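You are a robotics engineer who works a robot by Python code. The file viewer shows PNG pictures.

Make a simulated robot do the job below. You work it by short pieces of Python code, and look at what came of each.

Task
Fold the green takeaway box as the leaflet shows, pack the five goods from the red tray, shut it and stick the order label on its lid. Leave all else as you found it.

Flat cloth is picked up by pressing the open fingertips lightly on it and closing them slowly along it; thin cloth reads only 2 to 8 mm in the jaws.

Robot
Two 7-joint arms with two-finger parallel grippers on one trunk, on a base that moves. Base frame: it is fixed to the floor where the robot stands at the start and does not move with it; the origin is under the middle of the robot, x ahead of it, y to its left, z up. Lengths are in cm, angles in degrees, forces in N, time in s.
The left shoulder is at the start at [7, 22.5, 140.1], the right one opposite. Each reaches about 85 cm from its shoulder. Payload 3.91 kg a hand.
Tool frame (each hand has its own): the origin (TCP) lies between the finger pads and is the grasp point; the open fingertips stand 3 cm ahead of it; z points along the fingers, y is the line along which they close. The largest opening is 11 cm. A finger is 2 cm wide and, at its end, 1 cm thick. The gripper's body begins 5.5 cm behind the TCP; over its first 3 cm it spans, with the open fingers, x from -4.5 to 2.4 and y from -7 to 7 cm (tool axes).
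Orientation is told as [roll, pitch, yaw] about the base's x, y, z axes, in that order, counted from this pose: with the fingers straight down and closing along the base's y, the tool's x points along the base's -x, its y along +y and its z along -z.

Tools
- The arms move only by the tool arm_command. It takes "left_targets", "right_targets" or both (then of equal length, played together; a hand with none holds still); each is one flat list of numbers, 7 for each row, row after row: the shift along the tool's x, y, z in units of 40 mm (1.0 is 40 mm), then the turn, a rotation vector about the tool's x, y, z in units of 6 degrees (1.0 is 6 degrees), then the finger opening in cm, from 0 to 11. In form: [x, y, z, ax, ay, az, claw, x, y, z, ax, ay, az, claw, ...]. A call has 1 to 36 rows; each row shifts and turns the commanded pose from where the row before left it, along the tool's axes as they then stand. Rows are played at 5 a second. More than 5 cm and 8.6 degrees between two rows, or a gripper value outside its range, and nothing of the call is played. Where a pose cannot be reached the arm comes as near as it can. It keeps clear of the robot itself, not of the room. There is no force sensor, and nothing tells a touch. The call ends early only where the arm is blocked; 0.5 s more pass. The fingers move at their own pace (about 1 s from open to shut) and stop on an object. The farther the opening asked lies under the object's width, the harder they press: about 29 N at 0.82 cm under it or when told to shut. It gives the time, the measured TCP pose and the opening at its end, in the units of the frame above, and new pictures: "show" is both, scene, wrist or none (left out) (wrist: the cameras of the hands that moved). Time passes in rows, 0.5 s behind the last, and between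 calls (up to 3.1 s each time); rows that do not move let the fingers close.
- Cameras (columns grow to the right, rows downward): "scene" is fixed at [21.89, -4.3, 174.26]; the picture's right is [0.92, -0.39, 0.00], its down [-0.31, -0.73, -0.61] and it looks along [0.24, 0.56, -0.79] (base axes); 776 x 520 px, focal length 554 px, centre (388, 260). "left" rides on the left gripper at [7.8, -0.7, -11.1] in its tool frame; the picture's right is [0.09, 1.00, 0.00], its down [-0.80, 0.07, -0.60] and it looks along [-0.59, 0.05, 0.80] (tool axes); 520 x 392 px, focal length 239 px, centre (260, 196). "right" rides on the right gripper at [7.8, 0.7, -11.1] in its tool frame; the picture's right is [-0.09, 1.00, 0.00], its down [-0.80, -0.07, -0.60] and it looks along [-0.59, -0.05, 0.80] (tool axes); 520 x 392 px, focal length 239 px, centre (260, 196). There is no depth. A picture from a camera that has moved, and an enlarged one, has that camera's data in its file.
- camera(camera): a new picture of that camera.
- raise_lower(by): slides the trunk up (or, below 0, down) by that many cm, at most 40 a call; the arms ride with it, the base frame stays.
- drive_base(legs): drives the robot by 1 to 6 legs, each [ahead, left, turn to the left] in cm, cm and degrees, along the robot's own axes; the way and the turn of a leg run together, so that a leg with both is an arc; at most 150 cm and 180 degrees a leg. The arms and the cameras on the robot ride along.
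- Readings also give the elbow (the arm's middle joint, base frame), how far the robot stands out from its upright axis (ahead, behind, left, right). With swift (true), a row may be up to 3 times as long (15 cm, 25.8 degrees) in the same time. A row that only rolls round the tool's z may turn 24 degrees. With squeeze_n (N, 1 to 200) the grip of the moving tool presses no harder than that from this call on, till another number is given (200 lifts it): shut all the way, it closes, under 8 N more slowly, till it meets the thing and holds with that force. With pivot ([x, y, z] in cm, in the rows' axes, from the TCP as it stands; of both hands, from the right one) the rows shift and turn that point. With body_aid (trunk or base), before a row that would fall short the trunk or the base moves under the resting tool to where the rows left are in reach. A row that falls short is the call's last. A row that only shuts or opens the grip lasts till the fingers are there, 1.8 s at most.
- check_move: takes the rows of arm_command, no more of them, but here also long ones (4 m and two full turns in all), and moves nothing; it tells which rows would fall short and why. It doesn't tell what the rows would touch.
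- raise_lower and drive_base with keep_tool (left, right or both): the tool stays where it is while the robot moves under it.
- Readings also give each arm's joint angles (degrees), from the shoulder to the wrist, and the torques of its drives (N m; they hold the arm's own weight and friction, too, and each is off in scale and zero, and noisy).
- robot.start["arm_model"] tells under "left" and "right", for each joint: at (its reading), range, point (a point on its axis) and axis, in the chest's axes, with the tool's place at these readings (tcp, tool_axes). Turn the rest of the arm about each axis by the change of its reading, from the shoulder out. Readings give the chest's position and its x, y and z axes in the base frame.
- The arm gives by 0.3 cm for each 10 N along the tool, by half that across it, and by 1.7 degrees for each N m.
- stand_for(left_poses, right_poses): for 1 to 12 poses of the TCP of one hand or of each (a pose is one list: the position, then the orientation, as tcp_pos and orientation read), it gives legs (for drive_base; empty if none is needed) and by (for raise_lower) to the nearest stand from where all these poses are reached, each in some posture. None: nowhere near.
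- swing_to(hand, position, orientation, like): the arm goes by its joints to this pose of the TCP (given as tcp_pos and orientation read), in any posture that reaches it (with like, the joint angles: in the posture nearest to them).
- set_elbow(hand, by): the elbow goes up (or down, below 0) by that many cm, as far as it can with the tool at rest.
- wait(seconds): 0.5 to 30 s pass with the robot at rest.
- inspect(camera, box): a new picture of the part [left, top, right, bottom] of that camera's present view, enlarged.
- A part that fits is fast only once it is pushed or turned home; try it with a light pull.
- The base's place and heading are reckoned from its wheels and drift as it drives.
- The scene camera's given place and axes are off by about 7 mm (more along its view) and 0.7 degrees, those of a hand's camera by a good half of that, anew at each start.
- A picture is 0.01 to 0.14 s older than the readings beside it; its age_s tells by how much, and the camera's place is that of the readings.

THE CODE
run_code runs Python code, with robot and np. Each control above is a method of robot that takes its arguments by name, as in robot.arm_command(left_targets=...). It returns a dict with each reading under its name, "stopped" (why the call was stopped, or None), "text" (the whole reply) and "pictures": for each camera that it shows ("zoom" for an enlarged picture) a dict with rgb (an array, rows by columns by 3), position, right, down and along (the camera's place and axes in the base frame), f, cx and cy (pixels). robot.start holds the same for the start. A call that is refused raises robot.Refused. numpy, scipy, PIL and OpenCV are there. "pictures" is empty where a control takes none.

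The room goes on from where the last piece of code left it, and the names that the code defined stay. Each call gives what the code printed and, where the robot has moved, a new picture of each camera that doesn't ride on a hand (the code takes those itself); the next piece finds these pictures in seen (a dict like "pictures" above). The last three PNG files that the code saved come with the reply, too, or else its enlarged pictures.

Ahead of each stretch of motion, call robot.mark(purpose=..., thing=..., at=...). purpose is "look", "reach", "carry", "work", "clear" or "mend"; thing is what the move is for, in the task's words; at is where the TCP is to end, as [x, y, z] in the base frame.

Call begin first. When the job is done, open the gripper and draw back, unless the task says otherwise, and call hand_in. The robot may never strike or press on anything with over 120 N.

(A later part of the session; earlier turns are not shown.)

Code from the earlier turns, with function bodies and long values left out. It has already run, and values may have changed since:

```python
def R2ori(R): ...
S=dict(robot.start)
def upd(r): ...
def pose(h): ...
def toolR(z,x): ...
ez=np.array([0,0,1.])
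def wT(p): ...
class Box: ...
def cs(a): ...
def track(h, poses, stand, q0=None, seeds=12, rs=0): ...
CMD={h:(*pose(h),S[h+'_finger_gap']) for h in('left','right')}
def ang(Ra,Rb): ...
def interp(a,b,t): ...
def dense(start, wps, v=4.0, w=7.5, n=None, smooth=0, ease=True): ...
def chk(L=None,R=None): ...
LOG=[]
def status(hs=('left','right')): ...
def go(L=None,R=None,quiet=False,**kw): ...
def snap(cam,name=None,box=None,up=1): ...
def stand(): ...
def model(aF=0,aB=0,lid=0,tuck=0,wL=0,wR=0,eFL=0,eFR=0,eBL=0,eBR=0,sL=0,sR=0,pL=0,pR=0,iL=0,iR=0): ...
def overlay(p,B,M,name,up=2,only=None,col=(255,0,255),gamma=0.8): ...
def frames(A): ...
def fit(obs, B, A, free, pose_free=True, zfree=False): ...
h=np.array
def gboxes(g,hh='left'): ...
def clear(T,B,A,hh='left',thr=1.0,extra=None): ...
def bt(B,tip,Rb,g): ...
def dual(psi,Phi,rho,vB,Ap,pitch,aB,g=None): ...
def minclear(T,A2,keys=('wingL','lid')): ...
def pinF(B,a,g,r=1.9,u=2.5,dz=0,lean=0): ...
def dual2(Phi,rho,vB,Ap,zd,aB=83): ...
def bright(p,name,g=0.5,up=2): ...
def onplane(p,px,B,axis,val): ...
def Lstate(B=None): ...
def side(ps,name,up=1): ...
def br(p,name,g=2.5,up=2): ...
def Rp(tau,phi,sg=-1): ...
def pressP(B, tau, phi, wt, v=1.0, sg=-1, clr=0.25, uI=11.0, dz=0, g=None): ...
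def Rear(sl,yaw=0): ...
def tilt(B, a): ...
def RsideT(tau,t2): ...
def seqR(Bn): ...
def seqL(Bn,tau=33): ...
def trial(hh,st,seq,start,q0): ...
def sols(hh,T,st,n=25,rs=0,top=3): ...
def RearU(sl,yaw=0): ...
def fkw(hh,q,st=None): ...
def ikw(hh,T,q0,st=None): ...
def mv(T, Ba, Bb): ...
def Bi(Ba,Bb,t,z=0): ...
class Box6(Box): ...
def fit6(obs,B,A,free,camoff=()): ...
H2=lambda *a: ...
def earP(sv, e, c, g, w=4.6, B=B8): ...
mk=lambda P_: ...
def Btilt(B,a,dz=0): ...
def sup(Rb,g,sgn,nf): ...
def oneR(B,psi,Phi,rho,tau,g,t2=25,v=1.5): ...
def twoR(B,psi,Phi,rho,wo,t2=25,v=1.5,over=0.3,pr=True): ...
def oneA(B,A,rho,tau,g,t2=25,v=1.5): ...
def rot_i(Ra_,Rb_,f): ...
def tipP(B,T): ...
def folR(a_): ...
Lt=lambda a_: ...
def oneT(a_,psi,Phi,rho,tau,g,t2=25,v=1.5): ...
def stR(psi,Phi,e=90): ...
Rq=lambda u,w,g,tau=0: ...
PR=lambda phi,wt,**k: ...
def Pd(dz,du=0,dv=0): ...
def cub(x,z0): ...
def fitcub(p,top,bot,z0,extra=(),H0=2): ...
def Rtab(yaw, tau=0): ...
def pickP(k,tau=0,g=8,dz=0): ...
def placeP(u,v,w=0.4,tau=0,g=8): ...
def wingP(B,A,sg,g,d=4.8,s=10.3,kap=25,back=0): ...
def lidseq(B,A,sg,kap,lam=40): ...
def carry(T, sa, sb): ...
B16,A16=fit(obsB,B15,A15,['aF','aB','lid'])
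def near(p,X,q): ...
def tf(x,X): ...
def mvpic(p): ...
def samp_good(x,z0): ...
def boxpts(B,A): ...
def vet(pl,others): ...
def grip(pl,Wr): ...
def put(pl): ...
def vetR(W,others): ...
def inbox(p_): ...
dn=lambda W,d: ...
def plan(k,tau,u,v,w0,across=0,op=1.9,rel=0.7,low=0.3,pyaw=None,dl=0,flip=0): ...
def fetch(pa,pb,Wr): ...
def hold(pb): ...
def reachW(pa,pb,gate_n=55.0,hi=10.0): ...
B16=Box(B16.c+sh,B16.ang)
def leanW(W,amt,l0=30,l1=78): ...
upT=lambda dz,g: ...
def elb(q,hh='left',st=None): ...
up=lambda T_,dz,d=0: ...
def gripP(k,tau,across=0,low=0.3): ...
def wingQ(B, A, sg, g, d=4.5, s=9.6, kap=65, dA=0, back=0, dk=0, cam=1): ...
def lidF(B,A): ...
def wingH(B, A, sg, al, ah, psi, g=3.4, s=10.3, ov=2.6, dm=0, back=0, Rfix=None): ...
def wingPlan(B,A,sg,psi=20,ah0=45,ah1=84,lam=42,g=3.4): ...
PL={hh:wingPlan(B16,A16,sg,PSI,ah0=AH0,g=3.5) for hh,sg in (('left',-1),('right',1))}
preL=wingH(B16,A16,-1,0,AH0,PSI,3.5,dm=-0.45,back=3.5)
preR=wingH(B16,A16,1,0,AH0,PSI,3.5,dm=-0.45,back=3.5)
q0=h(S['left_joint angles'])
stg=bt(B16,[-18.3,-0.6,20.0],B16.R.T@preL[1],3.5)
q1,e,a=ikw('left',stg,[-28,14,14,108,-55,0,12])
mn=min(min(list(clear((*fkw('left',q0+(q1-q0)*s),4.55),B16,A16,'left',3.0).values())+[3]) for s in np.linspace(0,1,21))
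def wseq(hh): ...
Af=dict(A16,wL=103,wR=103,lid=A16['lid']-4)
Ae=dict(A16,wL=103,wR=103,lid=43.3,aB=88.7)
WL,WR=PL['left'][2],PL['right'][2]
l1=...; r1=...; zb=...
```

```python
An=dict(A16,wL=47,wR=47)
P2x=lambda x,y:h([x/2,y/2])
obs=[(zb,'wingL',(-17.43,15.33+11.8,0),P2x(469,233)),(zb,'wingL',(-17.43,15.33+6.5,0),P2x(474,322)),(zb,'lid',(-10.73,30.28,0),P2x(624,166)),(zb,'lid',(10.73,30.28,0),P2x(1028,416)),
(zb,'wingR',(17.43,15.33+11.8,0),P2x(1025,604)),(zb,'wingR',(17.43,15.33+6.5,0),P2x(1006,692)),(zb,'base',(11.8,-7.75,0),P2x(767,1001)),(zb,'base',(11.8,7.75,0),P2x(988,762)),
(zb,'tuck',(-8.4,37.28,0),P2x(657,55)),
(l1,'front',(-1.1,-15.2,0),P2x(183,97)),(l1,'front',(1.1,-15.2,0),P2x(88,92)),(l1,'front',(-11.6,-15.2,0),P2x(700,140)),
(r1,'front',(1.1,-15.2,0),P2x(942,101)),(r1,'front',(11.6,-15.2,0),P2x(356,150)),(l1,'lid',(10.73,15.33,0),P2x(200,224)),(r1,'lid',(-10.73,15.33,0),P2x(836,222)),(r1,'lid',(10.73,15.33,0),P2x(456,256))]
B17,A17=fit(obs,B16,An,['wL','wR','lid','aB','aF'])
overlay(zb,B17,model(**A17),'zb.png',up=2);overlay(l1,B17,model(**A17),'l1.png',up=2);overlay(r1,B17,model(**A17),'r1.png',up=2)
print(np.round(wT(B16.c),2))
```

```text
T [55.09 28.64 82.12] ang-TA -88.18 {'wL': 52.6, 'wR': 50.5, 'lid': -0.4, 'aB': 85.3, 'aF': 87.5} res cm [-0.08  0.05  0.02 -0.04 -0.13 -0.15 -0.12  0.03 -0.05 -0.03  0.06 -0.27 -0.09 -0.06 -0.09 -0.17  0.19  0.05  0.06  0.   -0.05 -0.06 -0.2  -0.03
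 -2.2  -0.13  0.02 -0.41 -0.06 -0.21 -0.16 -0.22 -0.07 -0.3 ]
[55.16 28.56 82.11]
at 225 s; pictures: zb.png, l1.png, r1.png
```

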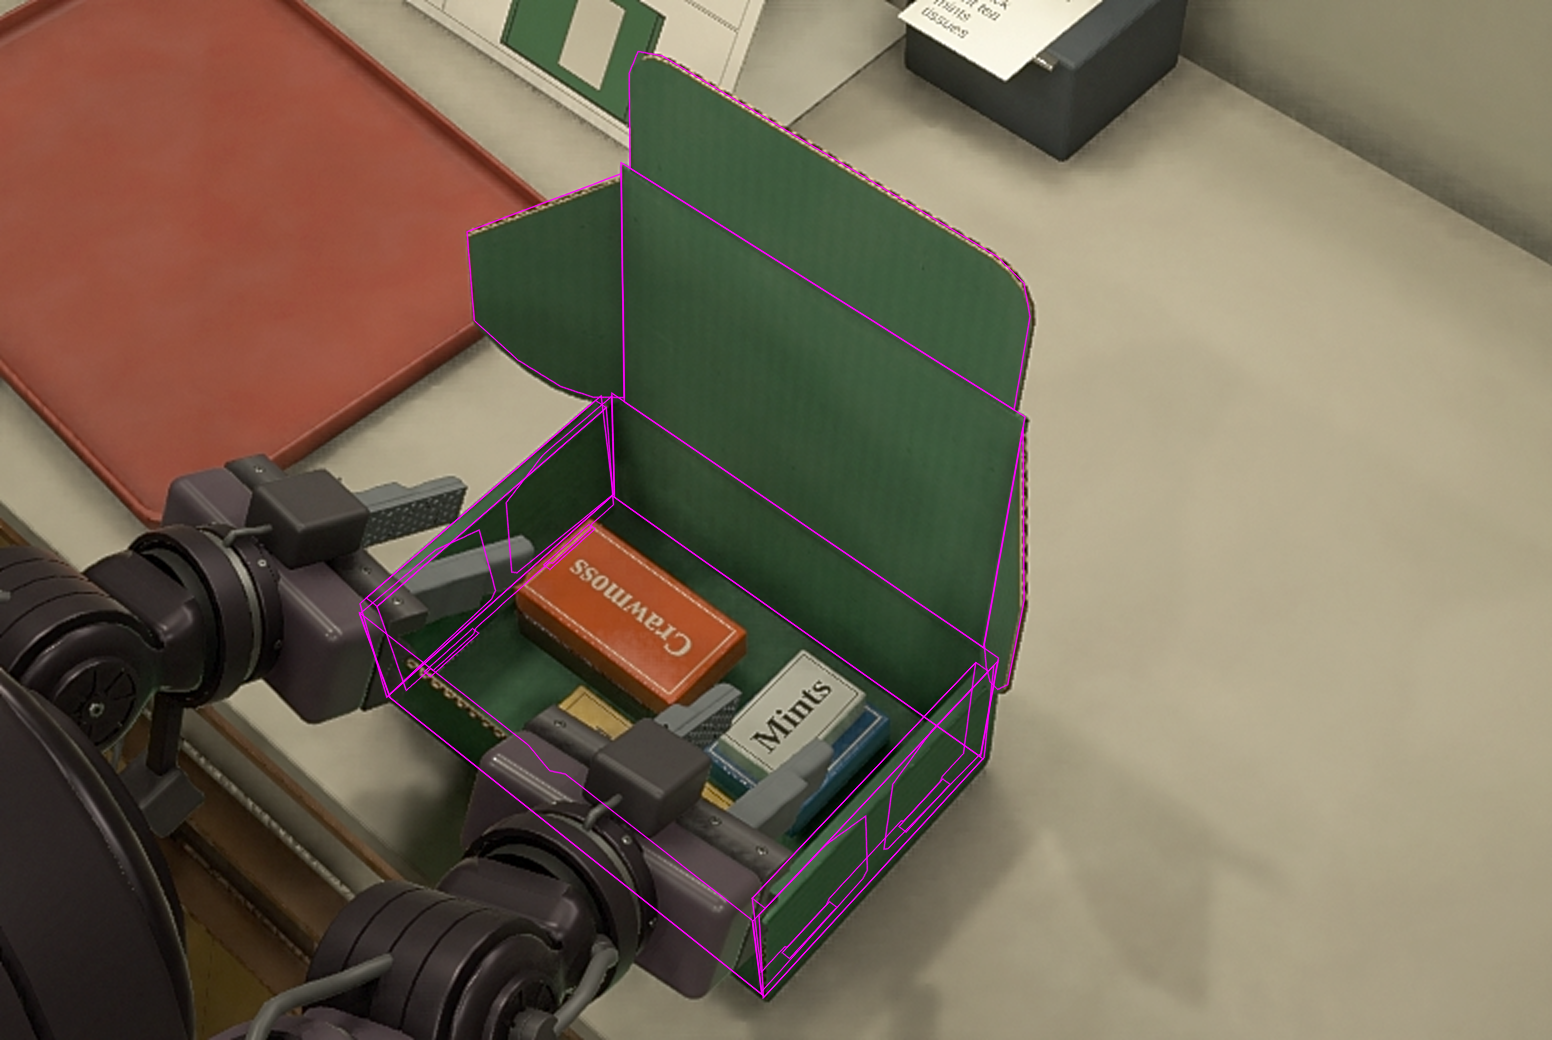

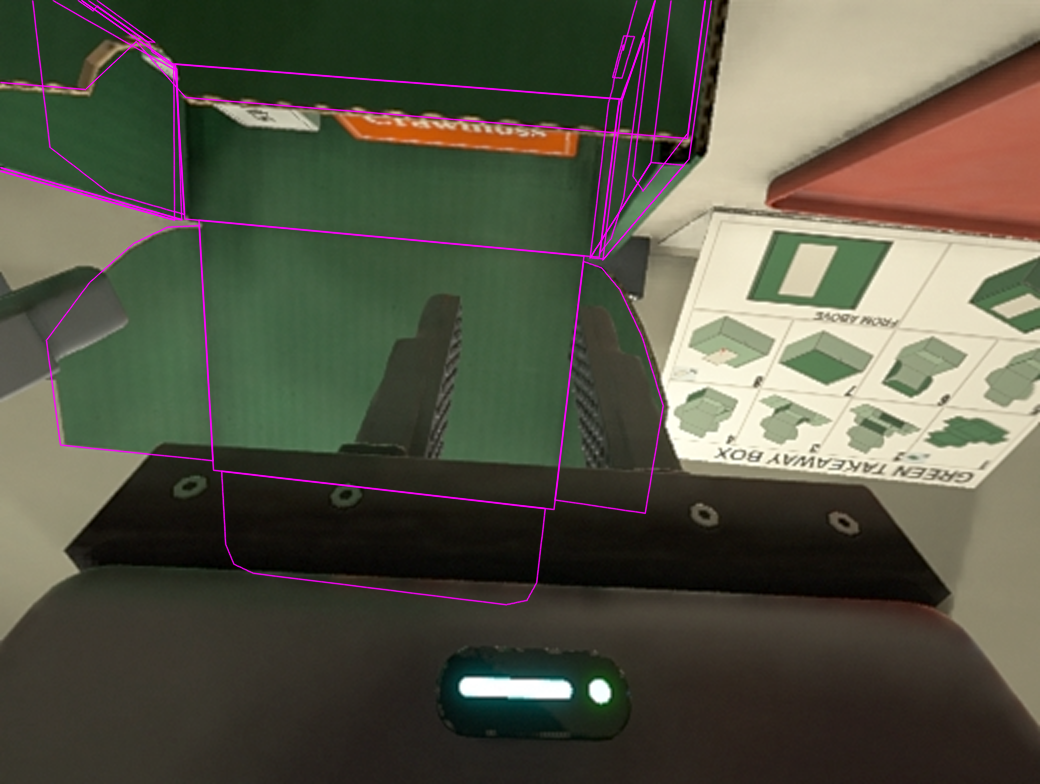

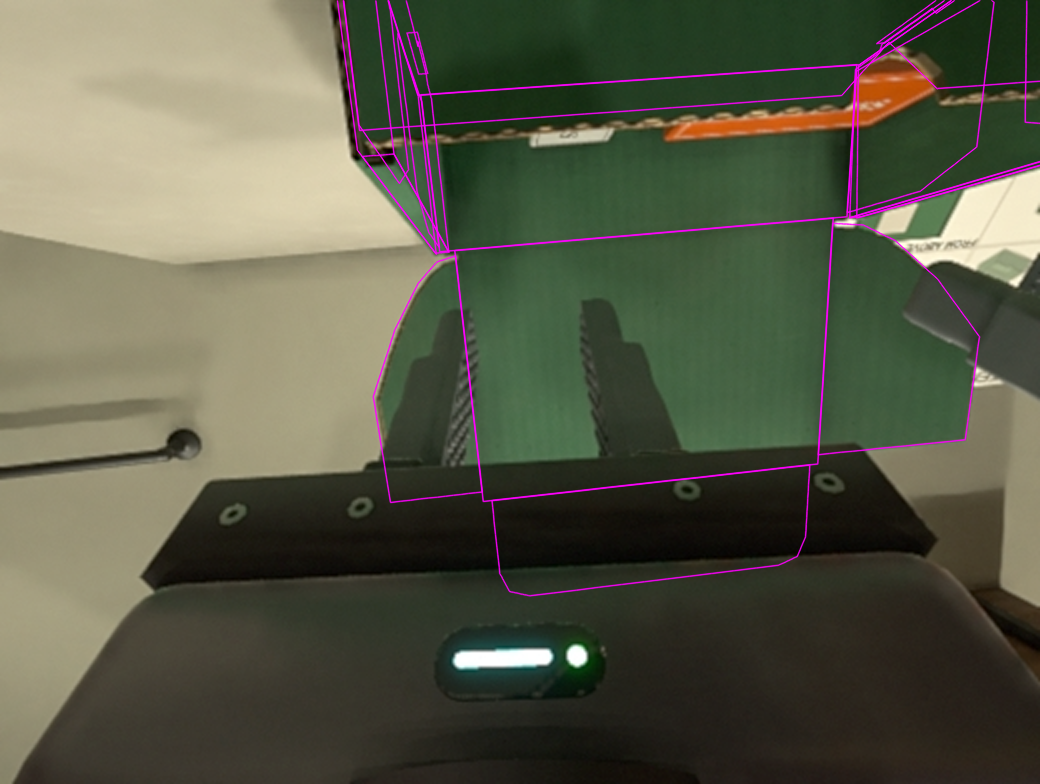

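```python
B17=Box(B17.c+0.08*B17.R[:,0],B17.ang)
def pinchP(B,A,sg,al,psi,g,d=4.6,s=8.8,dm=0,de=0,dw=0):
    o,U,Sv,N=lidF(B,A);X=sg*U;o=o+10.73*X;c,s_=cs(al);e=X*c+N*s_;m=-X*s_+N*c;cp,sp=cs(psi)
    R_=toolR(-(e*cp+Sv*sp),e*sp-Sv*cp);return (o+(d+de)*e+s*Sv+dm*m+ez*dw-3*R_[:,2],R_,g)
def plan2(B,A,sg,psi,al=98,lam=45,g=3.4,d=4.6,s=8.8):
    a0=A['wR' if sg>0 else 'wL'];W=[]
    def at(a,ah,gap,de=0,sl=0):
        dl=np.radians(ah-a);return pinchP(B,A,sg,ah,psi,gap,d=6.7*np.cos(dl)-2.1,s=s,dm=-6.7*np.sin(dl)-0.15+gap/2-sl,de=de)
    pre=[at(a0,86,g,de=4.0,sl=0.7),at(a0,88,g,sl=0.6)]
    fold=[at(a0+(83-a0)*t,88+(al-88)*t,g) for t in (0.1,0.35,0.62,0.85)]+[pinchP(B,A,sg,al,psi,g,d,s)]
    l0=A['lid']+A['aB']-90;rot=[]
    for t in (0.07,0.2,0.35,0.5,0.65,0.8,0.93,1.0):
        aB=A['aB']+(88.5-A['aB'])*min(1,t*1.5);rot.append(pinchP(B,dict(A,aB=aB,lid=l0+(lam-l0)*t-aB+90),sg,al,psi,0,d,s,dw=0.12*min(1,t*2)))
    return pre,fold,rot
for psi in (48,54):
    W={};PL={}
    for hh,sg in (('left',-1),('right',1)):
        pre,fold,rot=PL[hh]=plan2(B17,A17,sg,psi)
        W[hh]=dense(CMD[hh],pre,n=8,smooth=1)+fold+rot
        b=track(hh,[w[:2] for w in W[hh]],stand(),q0=S[hh+'_joint angles'])
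        print(psi,hh,round(b[1],2),round(b[2]),[(np.round(q).astype(int).tolist(),elb(q,hh).tolist()) for q in b[3][[4,7,12,16,-1]]])
    chk(W['left'],W['right'])
    Ae=dict(A17,wL=98,wR=98,lid=46.5,aB=88.5)
    print(tipP(B17,rot[-1]),[(t,clear(PL['left'][2][-1],B17,dict(Ae,tuck=t),'left',1.0)) for t in (0,55,95,103,110)])
```

```text
48 left 0.0 16 [([-17, 19, -35, 115, 30, -50, 8], [11.0, 61.0, 116.0]), ([-8, 16, -30, 109, 22, -62, 12], [16.0, 59.0, 115.0]), ([9, 20, -58, 104, 54, -70, 16], [24.0, 61.0, 116.0]), ([-1, 21, -68, 97, 68, -30, 20], [18.0, 61.0, 115.0]), ([-13, 4, -52, 67, 65, 20, 33], [12.0, 53.0, 115.0])]
48 right 0.0 11 [([-9, 39, -40, 116, 14, -52, 36], [16.0, -11.0, 120.0]), ([-2, 31, -30, 110, -6, -61, 45], [19.0, -7.0, 118.0]), ([11, 33, -56, 109, 22, -71, 46], [25.0, -8.0, 119.0]), ([16, 33, -89, 99, 72, -42, 34], [25.0, -7.0, 119.0]), ([-9, 13, -61, 69, 68, 13, 39], [15.0, 2.0, 115.0])]
check 21 rows: every row is in reach
[10.1 -1.6 10.8] [(0, {'wingL/tip+': -0.2, 'wingL/fin+': -0.2, 'wingL/tip-': -0.1, 'wingL/fin-': -0.1}), (55, {'tuck/motor': 0.8, 'wingL/tip+': -0.2, 'wingL/fin+': -0.2, 'wingL/tip-': -0.1, 'wingL/fin-': -0.1}), (95, {'tuck/fin+': 0.9, 'tuck/fin-': 0.4, 'wingL/tip+': -0.2, 'wingL/fin+': -0.2, 'wingL/tip-': -0.1, 'wingL/fin-': -0.1}), (103, {'tuck/fin+': 0.5, 'tuck/fin-': -0.1, 'wingL/tip+': -0.2, 'wingL/fin+': -0.2, 'wingL/tip-': -0.1, 'wingL/fin-': -0.1}), (110, {'tuck/fin+': 0.2, 'tuck/fin-': -0.4, 'wingL/tip+': -0.2, 'wingL/fin+': -0.2, 'wingL/tip-': -0.1, 'wingL/fin-': -0.1})]
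54 left 0.0 13 [([-16, 17, -34, 115, 29, -55, 7], [12.0, 60.0, 116.0]), ([-6, 12, -27, 108, 19, -69, 10], [17.0, 57.0, 115.0]), ([9, 20, -53, 104, 41, -77, 23], [24.0, 61.0, 116.0]), ([9, 26, -79, 99, 71, -45, 25], [23.0, 64.0, 117.0]), ([-10, 10, -60, 74, 67, 6, 32], [14.0, 56.0, 115.0])]
54 right 0.0 9 [([-9, 36, -36, 116, 6, -56, 39], [16.0, -10.0, 119.0]), ([-2, 23, -22, 108, -20, -67, 47], [19.0, -4.0, 116.0]), ([8, 28, -44, 108, -1, -76, 56], [24.0, -6.0, 117.0]), ([31, 36, -104, 102, 70, -56, 45], [31.0, -9.0, 122.0]), ([-4, 20, -70, 76, 71, -2, 39], [17.0, -1.0, 115.0])]
check 21 rows: every row is in reach
[10.1 -1.6 10.8] [(0, {'wingL/tip+': -0.2, 'wingL/fin+': -0.2, 'wingL/tip-': -0.1, 'wingL/fin-': -0.1}), (55, {'tuck/motor': -0.1, 'wingL/tip+': -0.2, 'wingL/fin+': -0.2, 'wingL/tip-': -0.1, 'wingL/fin-': -0.1}), (95, {'tuck/fin+': 0.4, 'tuck/fin-': -0.2, 'wingL/tip+': -0.2, 'wingL/fin+': -0.2, 'wingL/tip-': -0.1, 'wingL/fin-': -0.1}), (103, {'tuck/fin+': 0.0, 'tuck/fin-': -0.5, 'wingL/tip+': -0.2, 'wingL/fin+': -0.2, 'wingL/tip-': -0.1, 'wingL/fin-': -0.1}), (110, {'tuck/fin+': -0.0, 'tuck/fin-': -0.7, 'wingL/tip+': -0.2, 'wingL/fin+': -0.2, 'wingL/tip-': -0.1, 'wingL/fin-': -0.1})]
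at 225 s; pictures: scene
```

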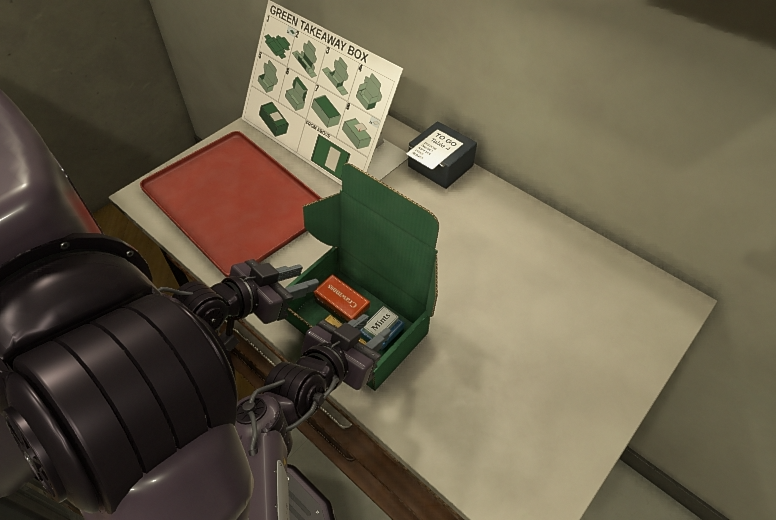

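```python
W={};PL={}
for hh,sg in (('left',-1),('right',1)):
    pre,fold,rot=PL[hh]=plan2(B17,A17,sg,48,lam=44,s=8.5)
    W[hh]=dense(CMD[hh],pre,n=8,smooth=1)+fold
    for w in W[hh][:8]:
        cl=clear(w,B17,A17,hh,0.8)
        if cl: print(hh,tipP(B17,w),cl)
if chk(W['left']+PL['left'][2],W['right']+PL['right'][2]):
    robot.mark(purpose='mend',thing="fold the two side wings of the box's lid inward again and pinch them",at=W['left'][-1][0].tolist())
    if go(W['left'],W['right'],quiet=True,squeeze_n=200):
        go([(*W['left'][-1][:2],0)],[(*W['right'][-1][:2],0)])
    print(np.round(wT(h(S['left_elbow']))))
    Af=dict(A17,wL=98,wR=98)
    l1=snap('left');overlay(l1,B17,model(**Af),'l1.png',up=2)
    r1=snap('right');overlay(r1,B17,model(**Af),'r1.png',up=2)
    zb=snap('scene',box=[262,150,492,400]);overlay(zb,B17,model(**Af),'zb.png',up=2)
```

```text
left [-13.8   2.4  16.5] {'wingL/tip+': 0.6}
left [-13.9   4.5  16.5] {'wingL/tip+': 0.7, 'wingL/fin+': 0.7}
left [-13.8   5.8  16.4] {'wingL/tip+': 0.6, 'wingL/fin+': 0.6, 'wingL/tip-': 0.4}
right [14.   2.6 16.5] {'wingR/tip-': 0.6}
right [14.1  4.7 16.5] {'wingR/tip-': 0.7, 'wingR/fin-': 0.7}
right [14.   5.9 16.4] {'wingR/tip+': 0.3, 'wingR/tip-': 0.6, 'wingR/fin-': 0.6}
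check 21 rows: every row is in reach
t 229.7
left T [ 57.38  38.43 101.09] err(tool) [ 0.05 -0.01 -0.11] 0.1 gap 0.2 q [-10.  -8. -32. 103.  58. -50. -24.] tau [3.7, -6.22, -1.34, 5.93, -0.47, 0.3, 0.04]
right T [ 58.12  18.94 101.3 ] err(tool) [-0.17  0.1  -0.21] 0.3 gap 0.23 q [  8.  30. -54. 108.  28. -70.  36.] tau [11.96, -0.13, 5.02, 11.63, 0.82, 0.57, 0.14]
[ 15.  47. 115.]
at 230 s; pictures: scene, l1.png, r1.png, zb.png
```

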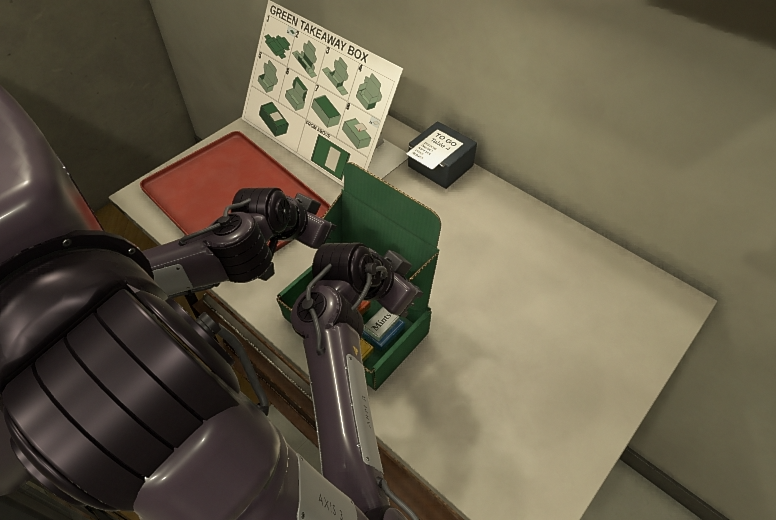

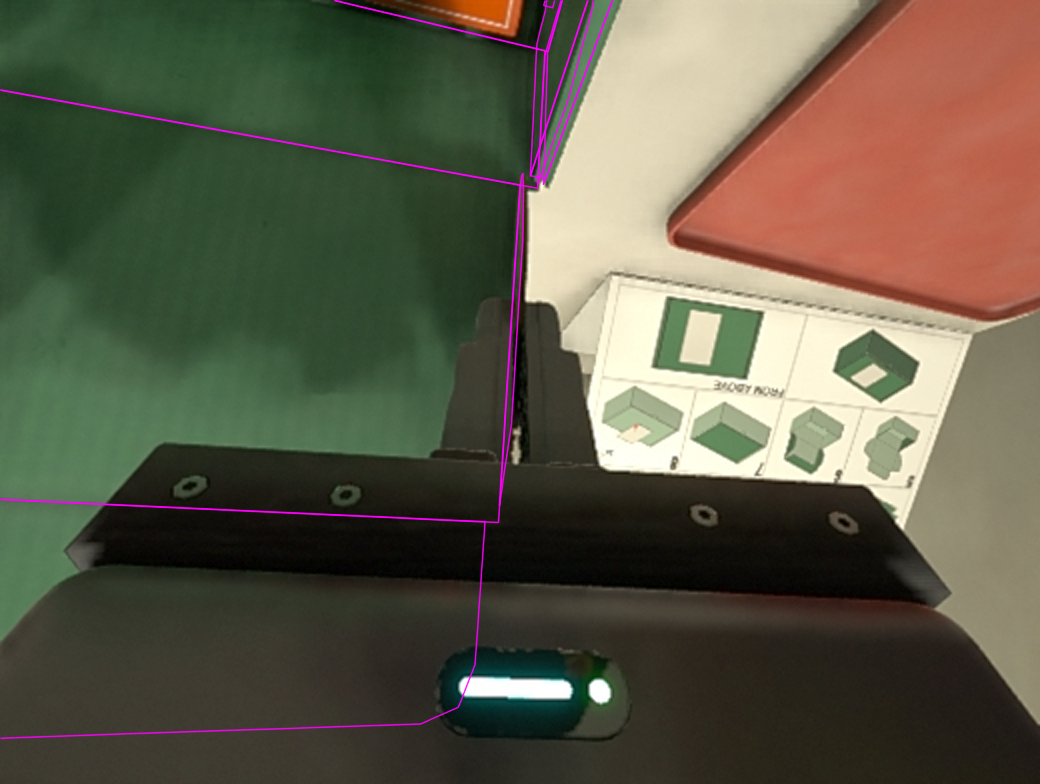

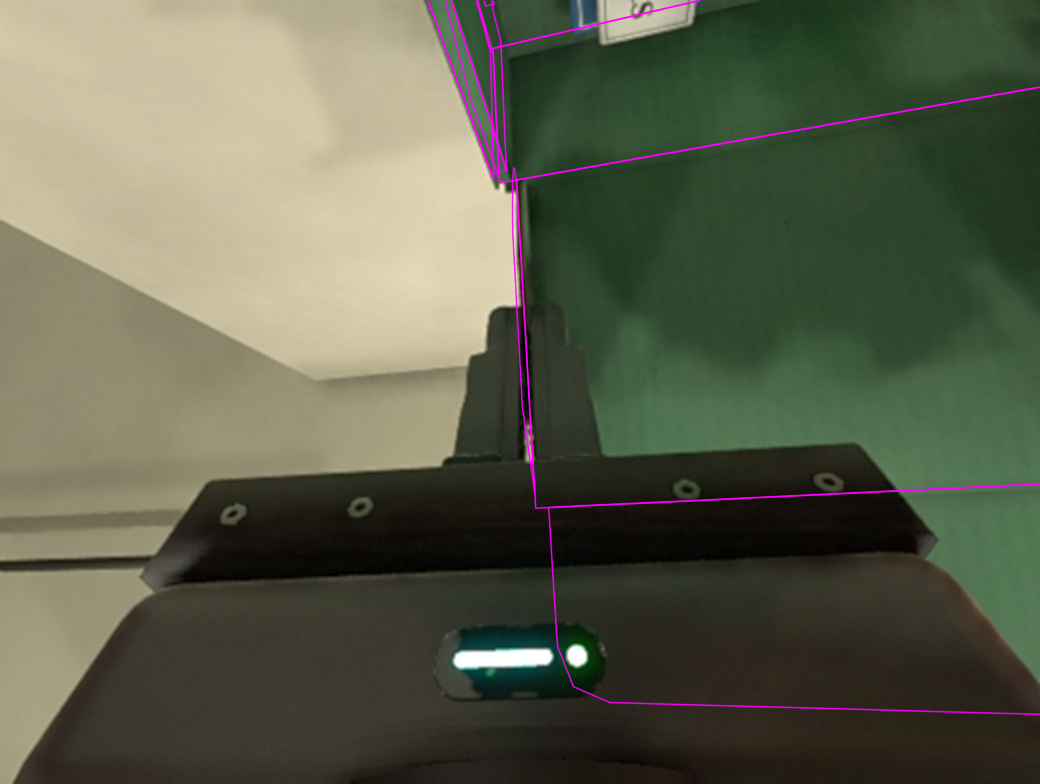

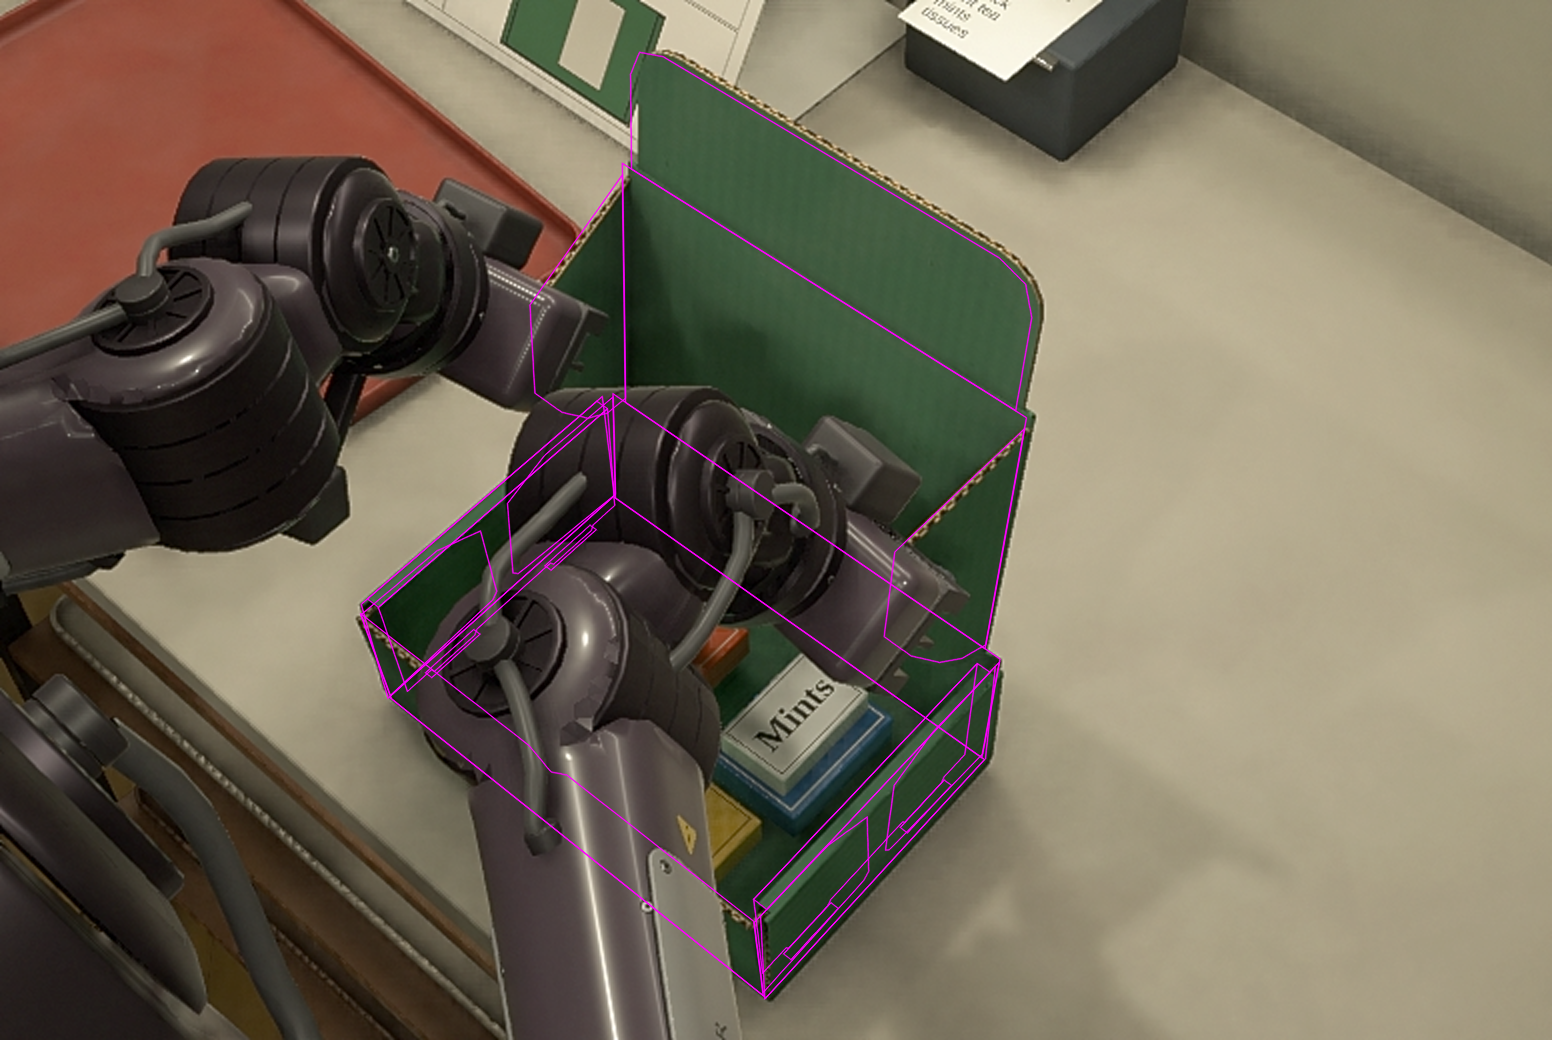

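```python
WL,WR=PL['left'][2],PL['right'][2]
Ae=dict(A17,wL=98,wR=98,lid=45.5,aB=88.5)
if chk(WL,WR):
    robot.mark(purpose='work',thing="tilt the box's lid so that its wings enter the box",at=WL[-1][0].tolist())
    go(WL,WR);print(np.round(wT(h(S['left_elbow']))))
    l1=snap('left');overlay(l1,B17,model(**Ae),'l1.png',up=2)
    r1=snap('right');overlay(r1,B17,model(**Ae),'r1.png',up=2)
    zb=snap('scene',box=[250,160,480,410]);overlay(zb,B17,model(**Ae),'zb.png',up=2)
```

```text
check 8 rows: every row is in reach
t 231.8
left T [50.47 38.28 93.11] err(tool) [-0.03  0.05 -0.  ] 0.3 gap 0.24 q [-21.  -2. -36.  72.  48.  29.  19.] tau [0.15, -6.51, -1.46, 4.86, 0.64, 0.94, 0.17]
right T [51.23 18.75 93.26] err(tool) [-0.17  0.16  0.11] 0.3 gap 0.2 q [  2.  17. -79.  66.  79.  -2.  46.] tau [6.14, -0.99, 1.72, 8.29, 1.46, 0.35, 0.06]
[  9.  50. 116.]
at 232 s; pictures: scene, l1.png, r1.png, zb.png
```

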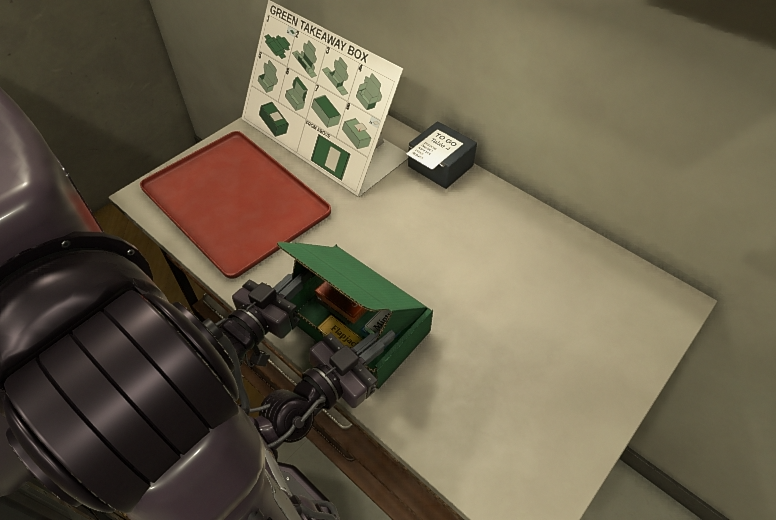

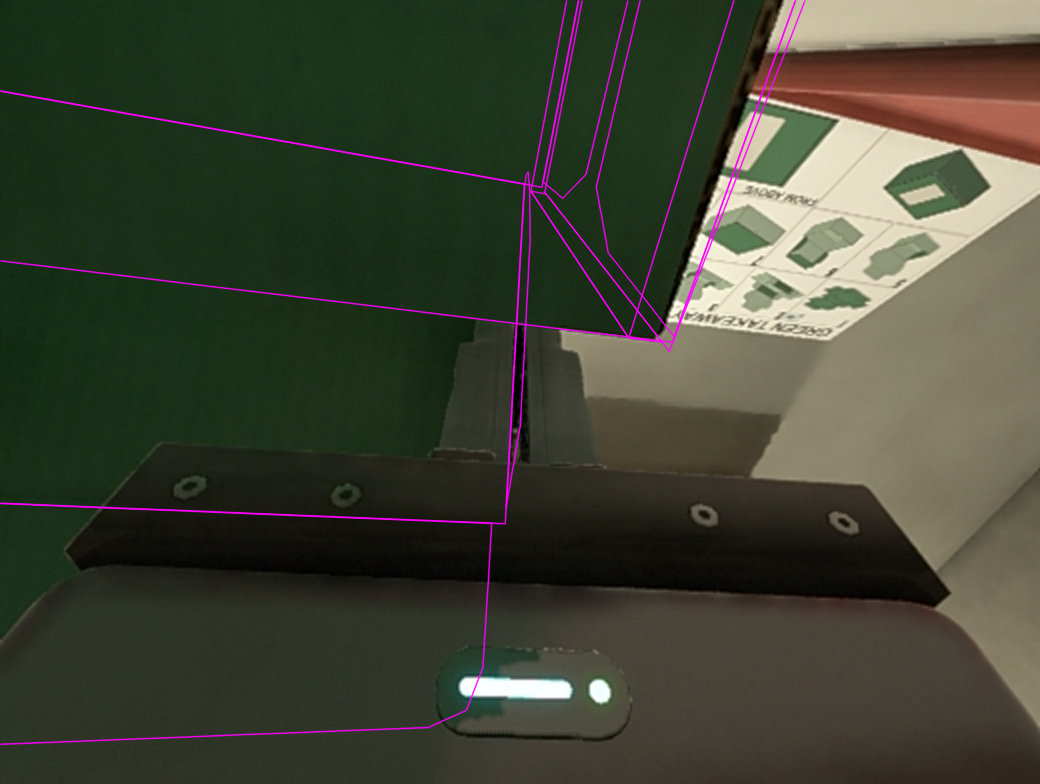

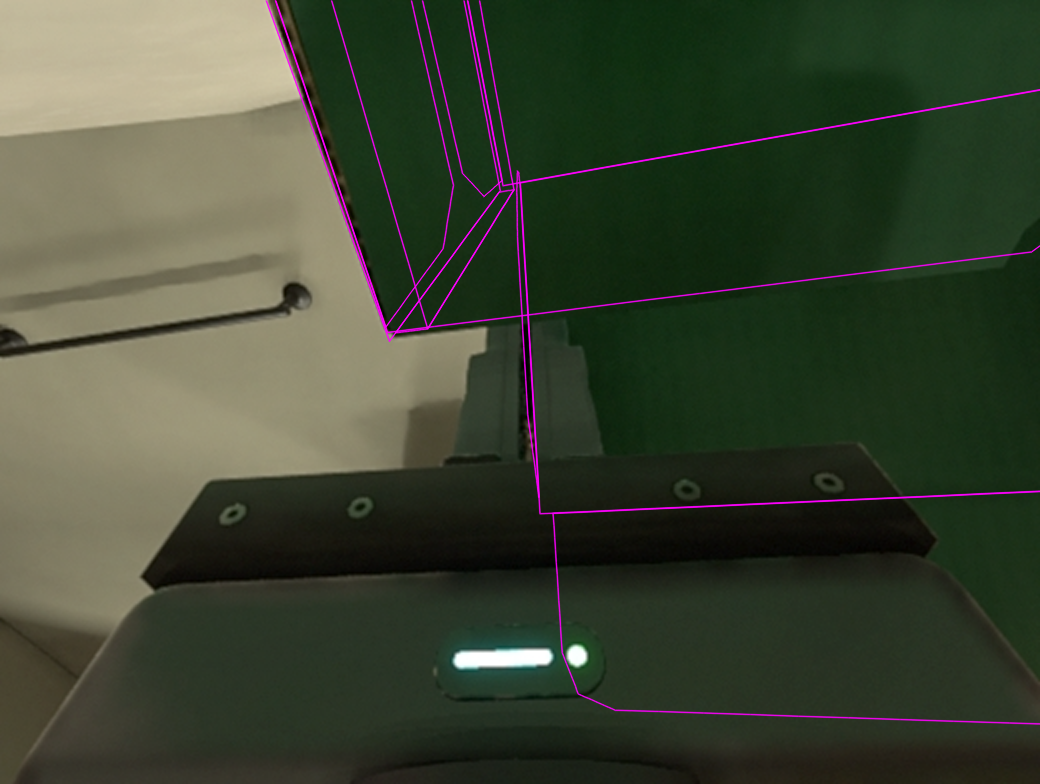

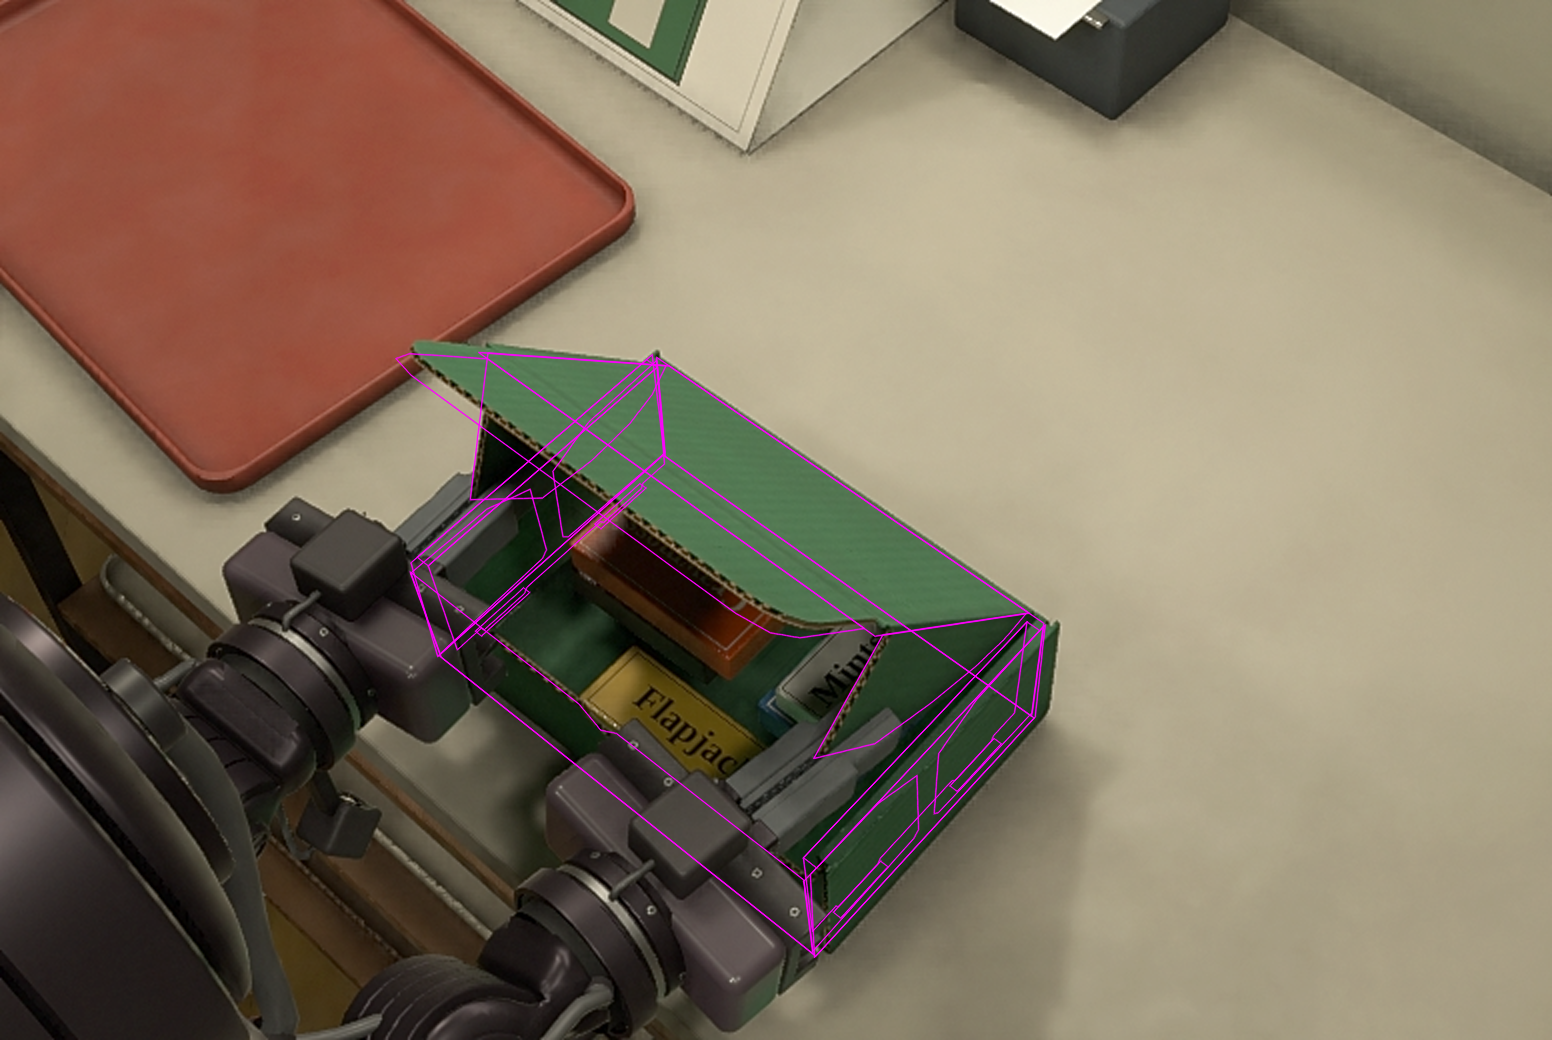

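```python
obs=[(zb,'lid',(-10.73,30.28,-0.15),P2x(487,345)),(zb,'lid',(10.73,30.28,-0.15),P2x(888,628)),(zb,'wingR',(17.43,15.33+11.8,0),P2x(821,755)),(zb,'base',(11.8,7.75,0),P2x(1048,714)),(zb,'base',(11.8,-7.75,0),P2x(829,953)),
(zb,'outerR',(19.6,7.7,-0.15),P2x(1058,625)),(zb,'back',(-11.5,15.33,-0.15),P2x(657,352)),(zb,'tuck',(-8.4,37.28,0),P2x(421,360)),(zb,'tuck',(8.4,37.28,0),P2x(779,618)),(zb,'wingL',(-17.43,15.33+11.8,0),P2x(476,492)),
(l1,'front',(-11.6,-15.2,-0.15),P2x(660,340)),(r1,'front',(11.6,-15.2,-0.15),P2x(390,337))]
B18,A18=fit(obs,B17,Ae,['lid','aB','aF','tuck'])
overlay(zb,B18,model(**A18),'zb.png',up=2)
zl=snap('scene','zl.png',box=[300,122,364,186])
```

```text
T [55.56 28.37 82.12] ang-TA -88.05 {'lid': 40.5, 'aB': 91.9, 'aF': 86.1, 'tuck': -1.0} res cm [ 0.02 -0.04 -0.05 -0.04  0.02 -0.   -0.04 -0.05 -0.06  0.05 -0.   -0.14  0.24  0.29  0.06  0.1  -1.01 -0.63  0.    0.2   0.03 -0.05 -0.27 -0.15]
at 232 s; pictures: zb.png, zl.png
```

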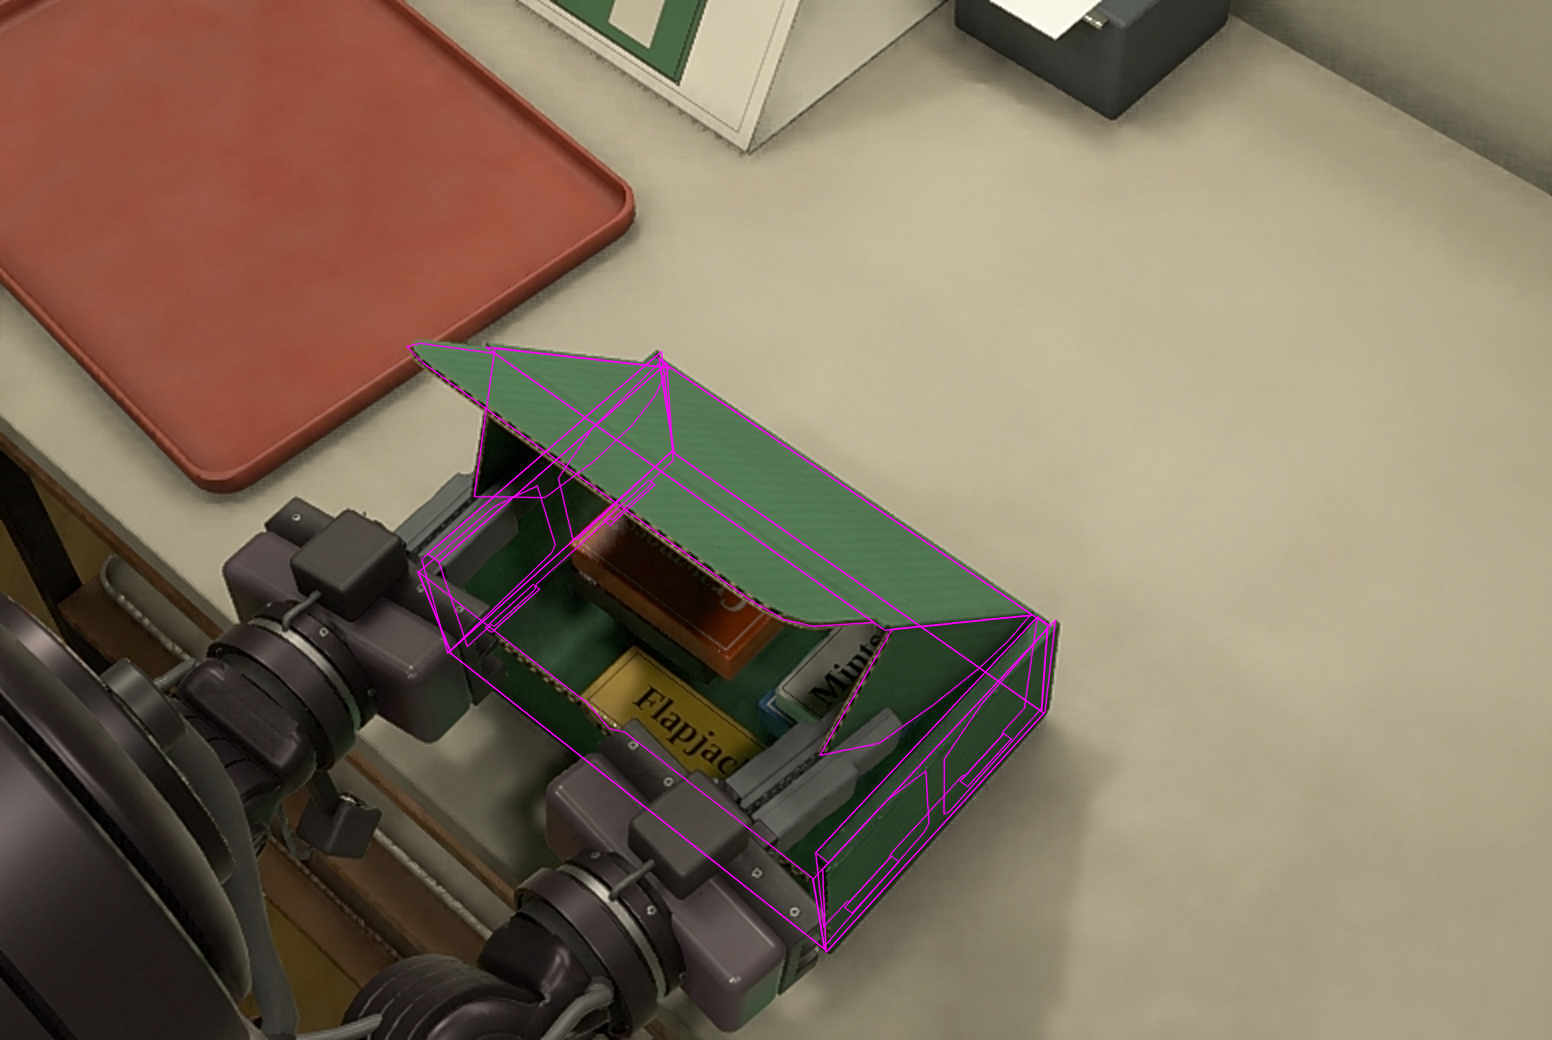

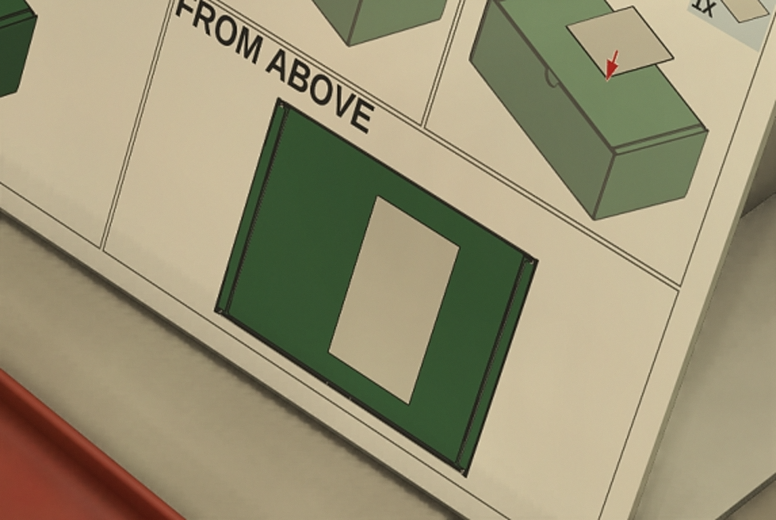

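```python
def hinge2(A):
    F=frames(A)['lid'];return (F@h([0,15.33,0,1]))[1:3],A['lid']+A['aB']-90
def cornerP(B,O,lam,phi,r,th,g,u=0.5,cam=-1,dn_=0,da=0,yaw=0):
    # front finger's tip on the tuck's outer face at r; fingers in the v-w plane, th from plumb
    d=lambda a:h([-np.sin(np.radians(a)),np.cos(np.radians(a))]);nn=lambda a:h([np.cos(np.radians(a)),np.sin(np.radians(a))])
    H=O+14.95*d(lam);T_=lam+phi;C=H+r*d(T_)+(0.15+dn_)*nn(T_);a=d(th);b=nn(th)
    Pi=C+(0.95*b if T_-th<90 else 0)+da*a;tip=Pi+b*g/2
    return bt(B,[u,tip[0],tip[1]],toolR(h([0,-a[0],-a[1]]),h([cam,0,0.])),g)
O,lam0=hinge2(A18);print(O,lam0)
GP=5.0
def tuckPlan(cam,u=0.5):
    c=CMD['right'];op=(c[0],c[1],1.6)
    th=lambda f:32+(lam0-2-32)*f
    pre=[cornerP(B18,O,lam0,0,5.3,th(0),GP,u,cam,dn_=1.0,da=3.6),cornerP(B18,O,lam0,0,5.3,th(0),GP,u,cam,dn_=0.4,da=0.3)]
    fold=[cornerP(B18,O,lam0,p_,5.3-0.75*p_/101,th(p_/101),GP,u,cam) for p_ in (6,18,32,46,60,74,86,95,101)]
    w1=(c[0]-c[1][:,2]*4.2+B18.R[:,0]*0.3,c[1],1.8)
    m=interp(c,pre[0],0.35);w2=bt(B18,[11,-9.5,16],B18.R.T@m[1],3.0)
    m=interp(c,pre[0],0.75);w3=bt(B18,[7.5,-9.5,27.5],B18.R.T@m[1],GP)
    return [op]+dense(op,[w1,w2,w3,pre[0],pre[1]],v=4,w=7.8,smooth=2),fold
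def hsamp(T,hh):
    out=[]
    for nm,(lo,hi) in gboxes(T[2],hh).items():
        g_=np.array(np.meshgrid(*[np.linspace(lo[i],hi[i],5) for i in range(3)])).reshape(3,-1).T;out.append(T[0]+g_@T[1].T)
    return np.vstack(out)
LS=hsamp(CMD['left'],'left')
for cam in (-1,1):
    Wa,Wf=tuckPlan(cam);print('cam',cam,len(Wa));chk(None,Wa+Wf)
    b=track('right',[w[:2] for w in Wa+Wf],stand(),q0=S['right_joint angles']);print(round(b[1],2),round(b[2]),np.round(b[3][[0,8,len(Wa)-1,-1]]))
    for w in Wa:
        cl=clear(w,B18,dict(A18,wR=89),'right',0.9,extra={'L':LS})
        if cl: print(tipP(B18,w),cl)
    print('end',clear(Wf[-1],B18,dict(A18,tuck=101,wR=89),'right',1.5,extra={'L':LS}))
    fin=[cornerP(B18,O,l_,p_,r_,t_,GP,0.5,cam) for l_,p_,r_,t_ in ((50,105,4.9,41),(58,105,4.7,39),(66,103,4.0,33),(70,101,3.4,26),(74,98,2.7,19),(79,95,1.7,11),(85,92,0.6,4),(90,90,0,-2))]
    chk(None,Wa+Wf+fin)
```

```text
[7.39 7.68] 42.48983661393038
cam -1 16
check 25 rows: right hand would fall short: row 10, 11, 12, 13, 14 (row 10: the arm would meet the robot's body; short by 0.6 cm and 2.0 degrees; another posture of the arm reaches the last pose; with body_aid the robot looks for a place from which the rows are in reach)
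2.17 3 [[-13.  11. -52.  72.  61.  17.  34.]
 [-36.   7. -48. 122.  63. -15.  30.]
 [-16. -20. -43. 117.  81. -48.  29.]
 [-15.   4. -50. 109.  60. -46.  73.]]
[ 9.9 -1.8 10.7] {'wingR/tip-': -0.5, 'wingR/fin-': -0.6}
[ 9.8 -3.9 10.9] {'wingR/tip-': -0.4, 'wingR/fin-': 0.5}
[10.1 -6.4 12. ] {'wingR/tip-': 0.8}
[ 9.5 -9.5 21.3] {'tuck/tip+': 0.3}
[ 8.7 -9.4 23.5] {'tuck/tip+': 0.7}
[ 0.5 -3.1 25.1] {'tuck/tip-': 0.3, 'tuck/fin-': 0.9}
end {'lid/tip+': 0.4, 'lid/fin+': 1.4, 'tuck/tip+': 0.4, 'tuck/fin+': 1.4, 'tuck/tip-': 0.0}
check 33 rows: right hand would fall short: row 10, 11, 12, 13, 14 (row 10: the arm would meet the robot's body; short by 0.6 cm and 2.0 degrees; another posture of the arm reaches the last pose; with body_aid the robot looks for a place from which the rows are in reach)
cam 1 18
check 27 rows: right hand would fall short: row 13, 14 (row 13: the arm would meet the robot's body; short by 1.0 cm and 4.0 degrees; another posture of the arm reaches the last pose; with body_aid the robot looks for a place from which the rows are in reach)
2.13 3 [[ -13.   11.  -52.   72.   61.   17.   34.]
 [ -23.   45.  -58.  123.   51.  -18.  -18.]
 [ -16.  -20.  -43.  117.   81.  -48. -151.]
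 [ -11.    7.  -54.  109.   62.  -49. -103.]]
[ 9.9 -1.8 10.7] {'wingR/tip-': -0.5, 'wingR/fin-': -0.6}
[ 9.8 -3.9 10.9] {'wingR/tip-': -0.4, 'wingR/fin-': 0.5}
[10.  -6.2 11.9] {'wingR/tip-': 0.5}
[ 0.5 -3.1 25.1] {'tuck/tip+': 0.3, 'tuck/fin+': 0.9}
end {'lid/tip-': 0.4, 'lid/fin-': 1.4, 'tuck/tip+': 0.0, 'tuck/tip-': 0.4, 'tuck/fin-': 1.4}
check 35 rows: right hand would fall short: row 13, 14 (row 13: the arm would meet the robot's body; short by 1.0 cm and 4.0 degrees; another posture of the arm reaches the last pose; with body_aid the robot looks for a place from which the rows are in reach)
at 232 s; pictures: scene
```

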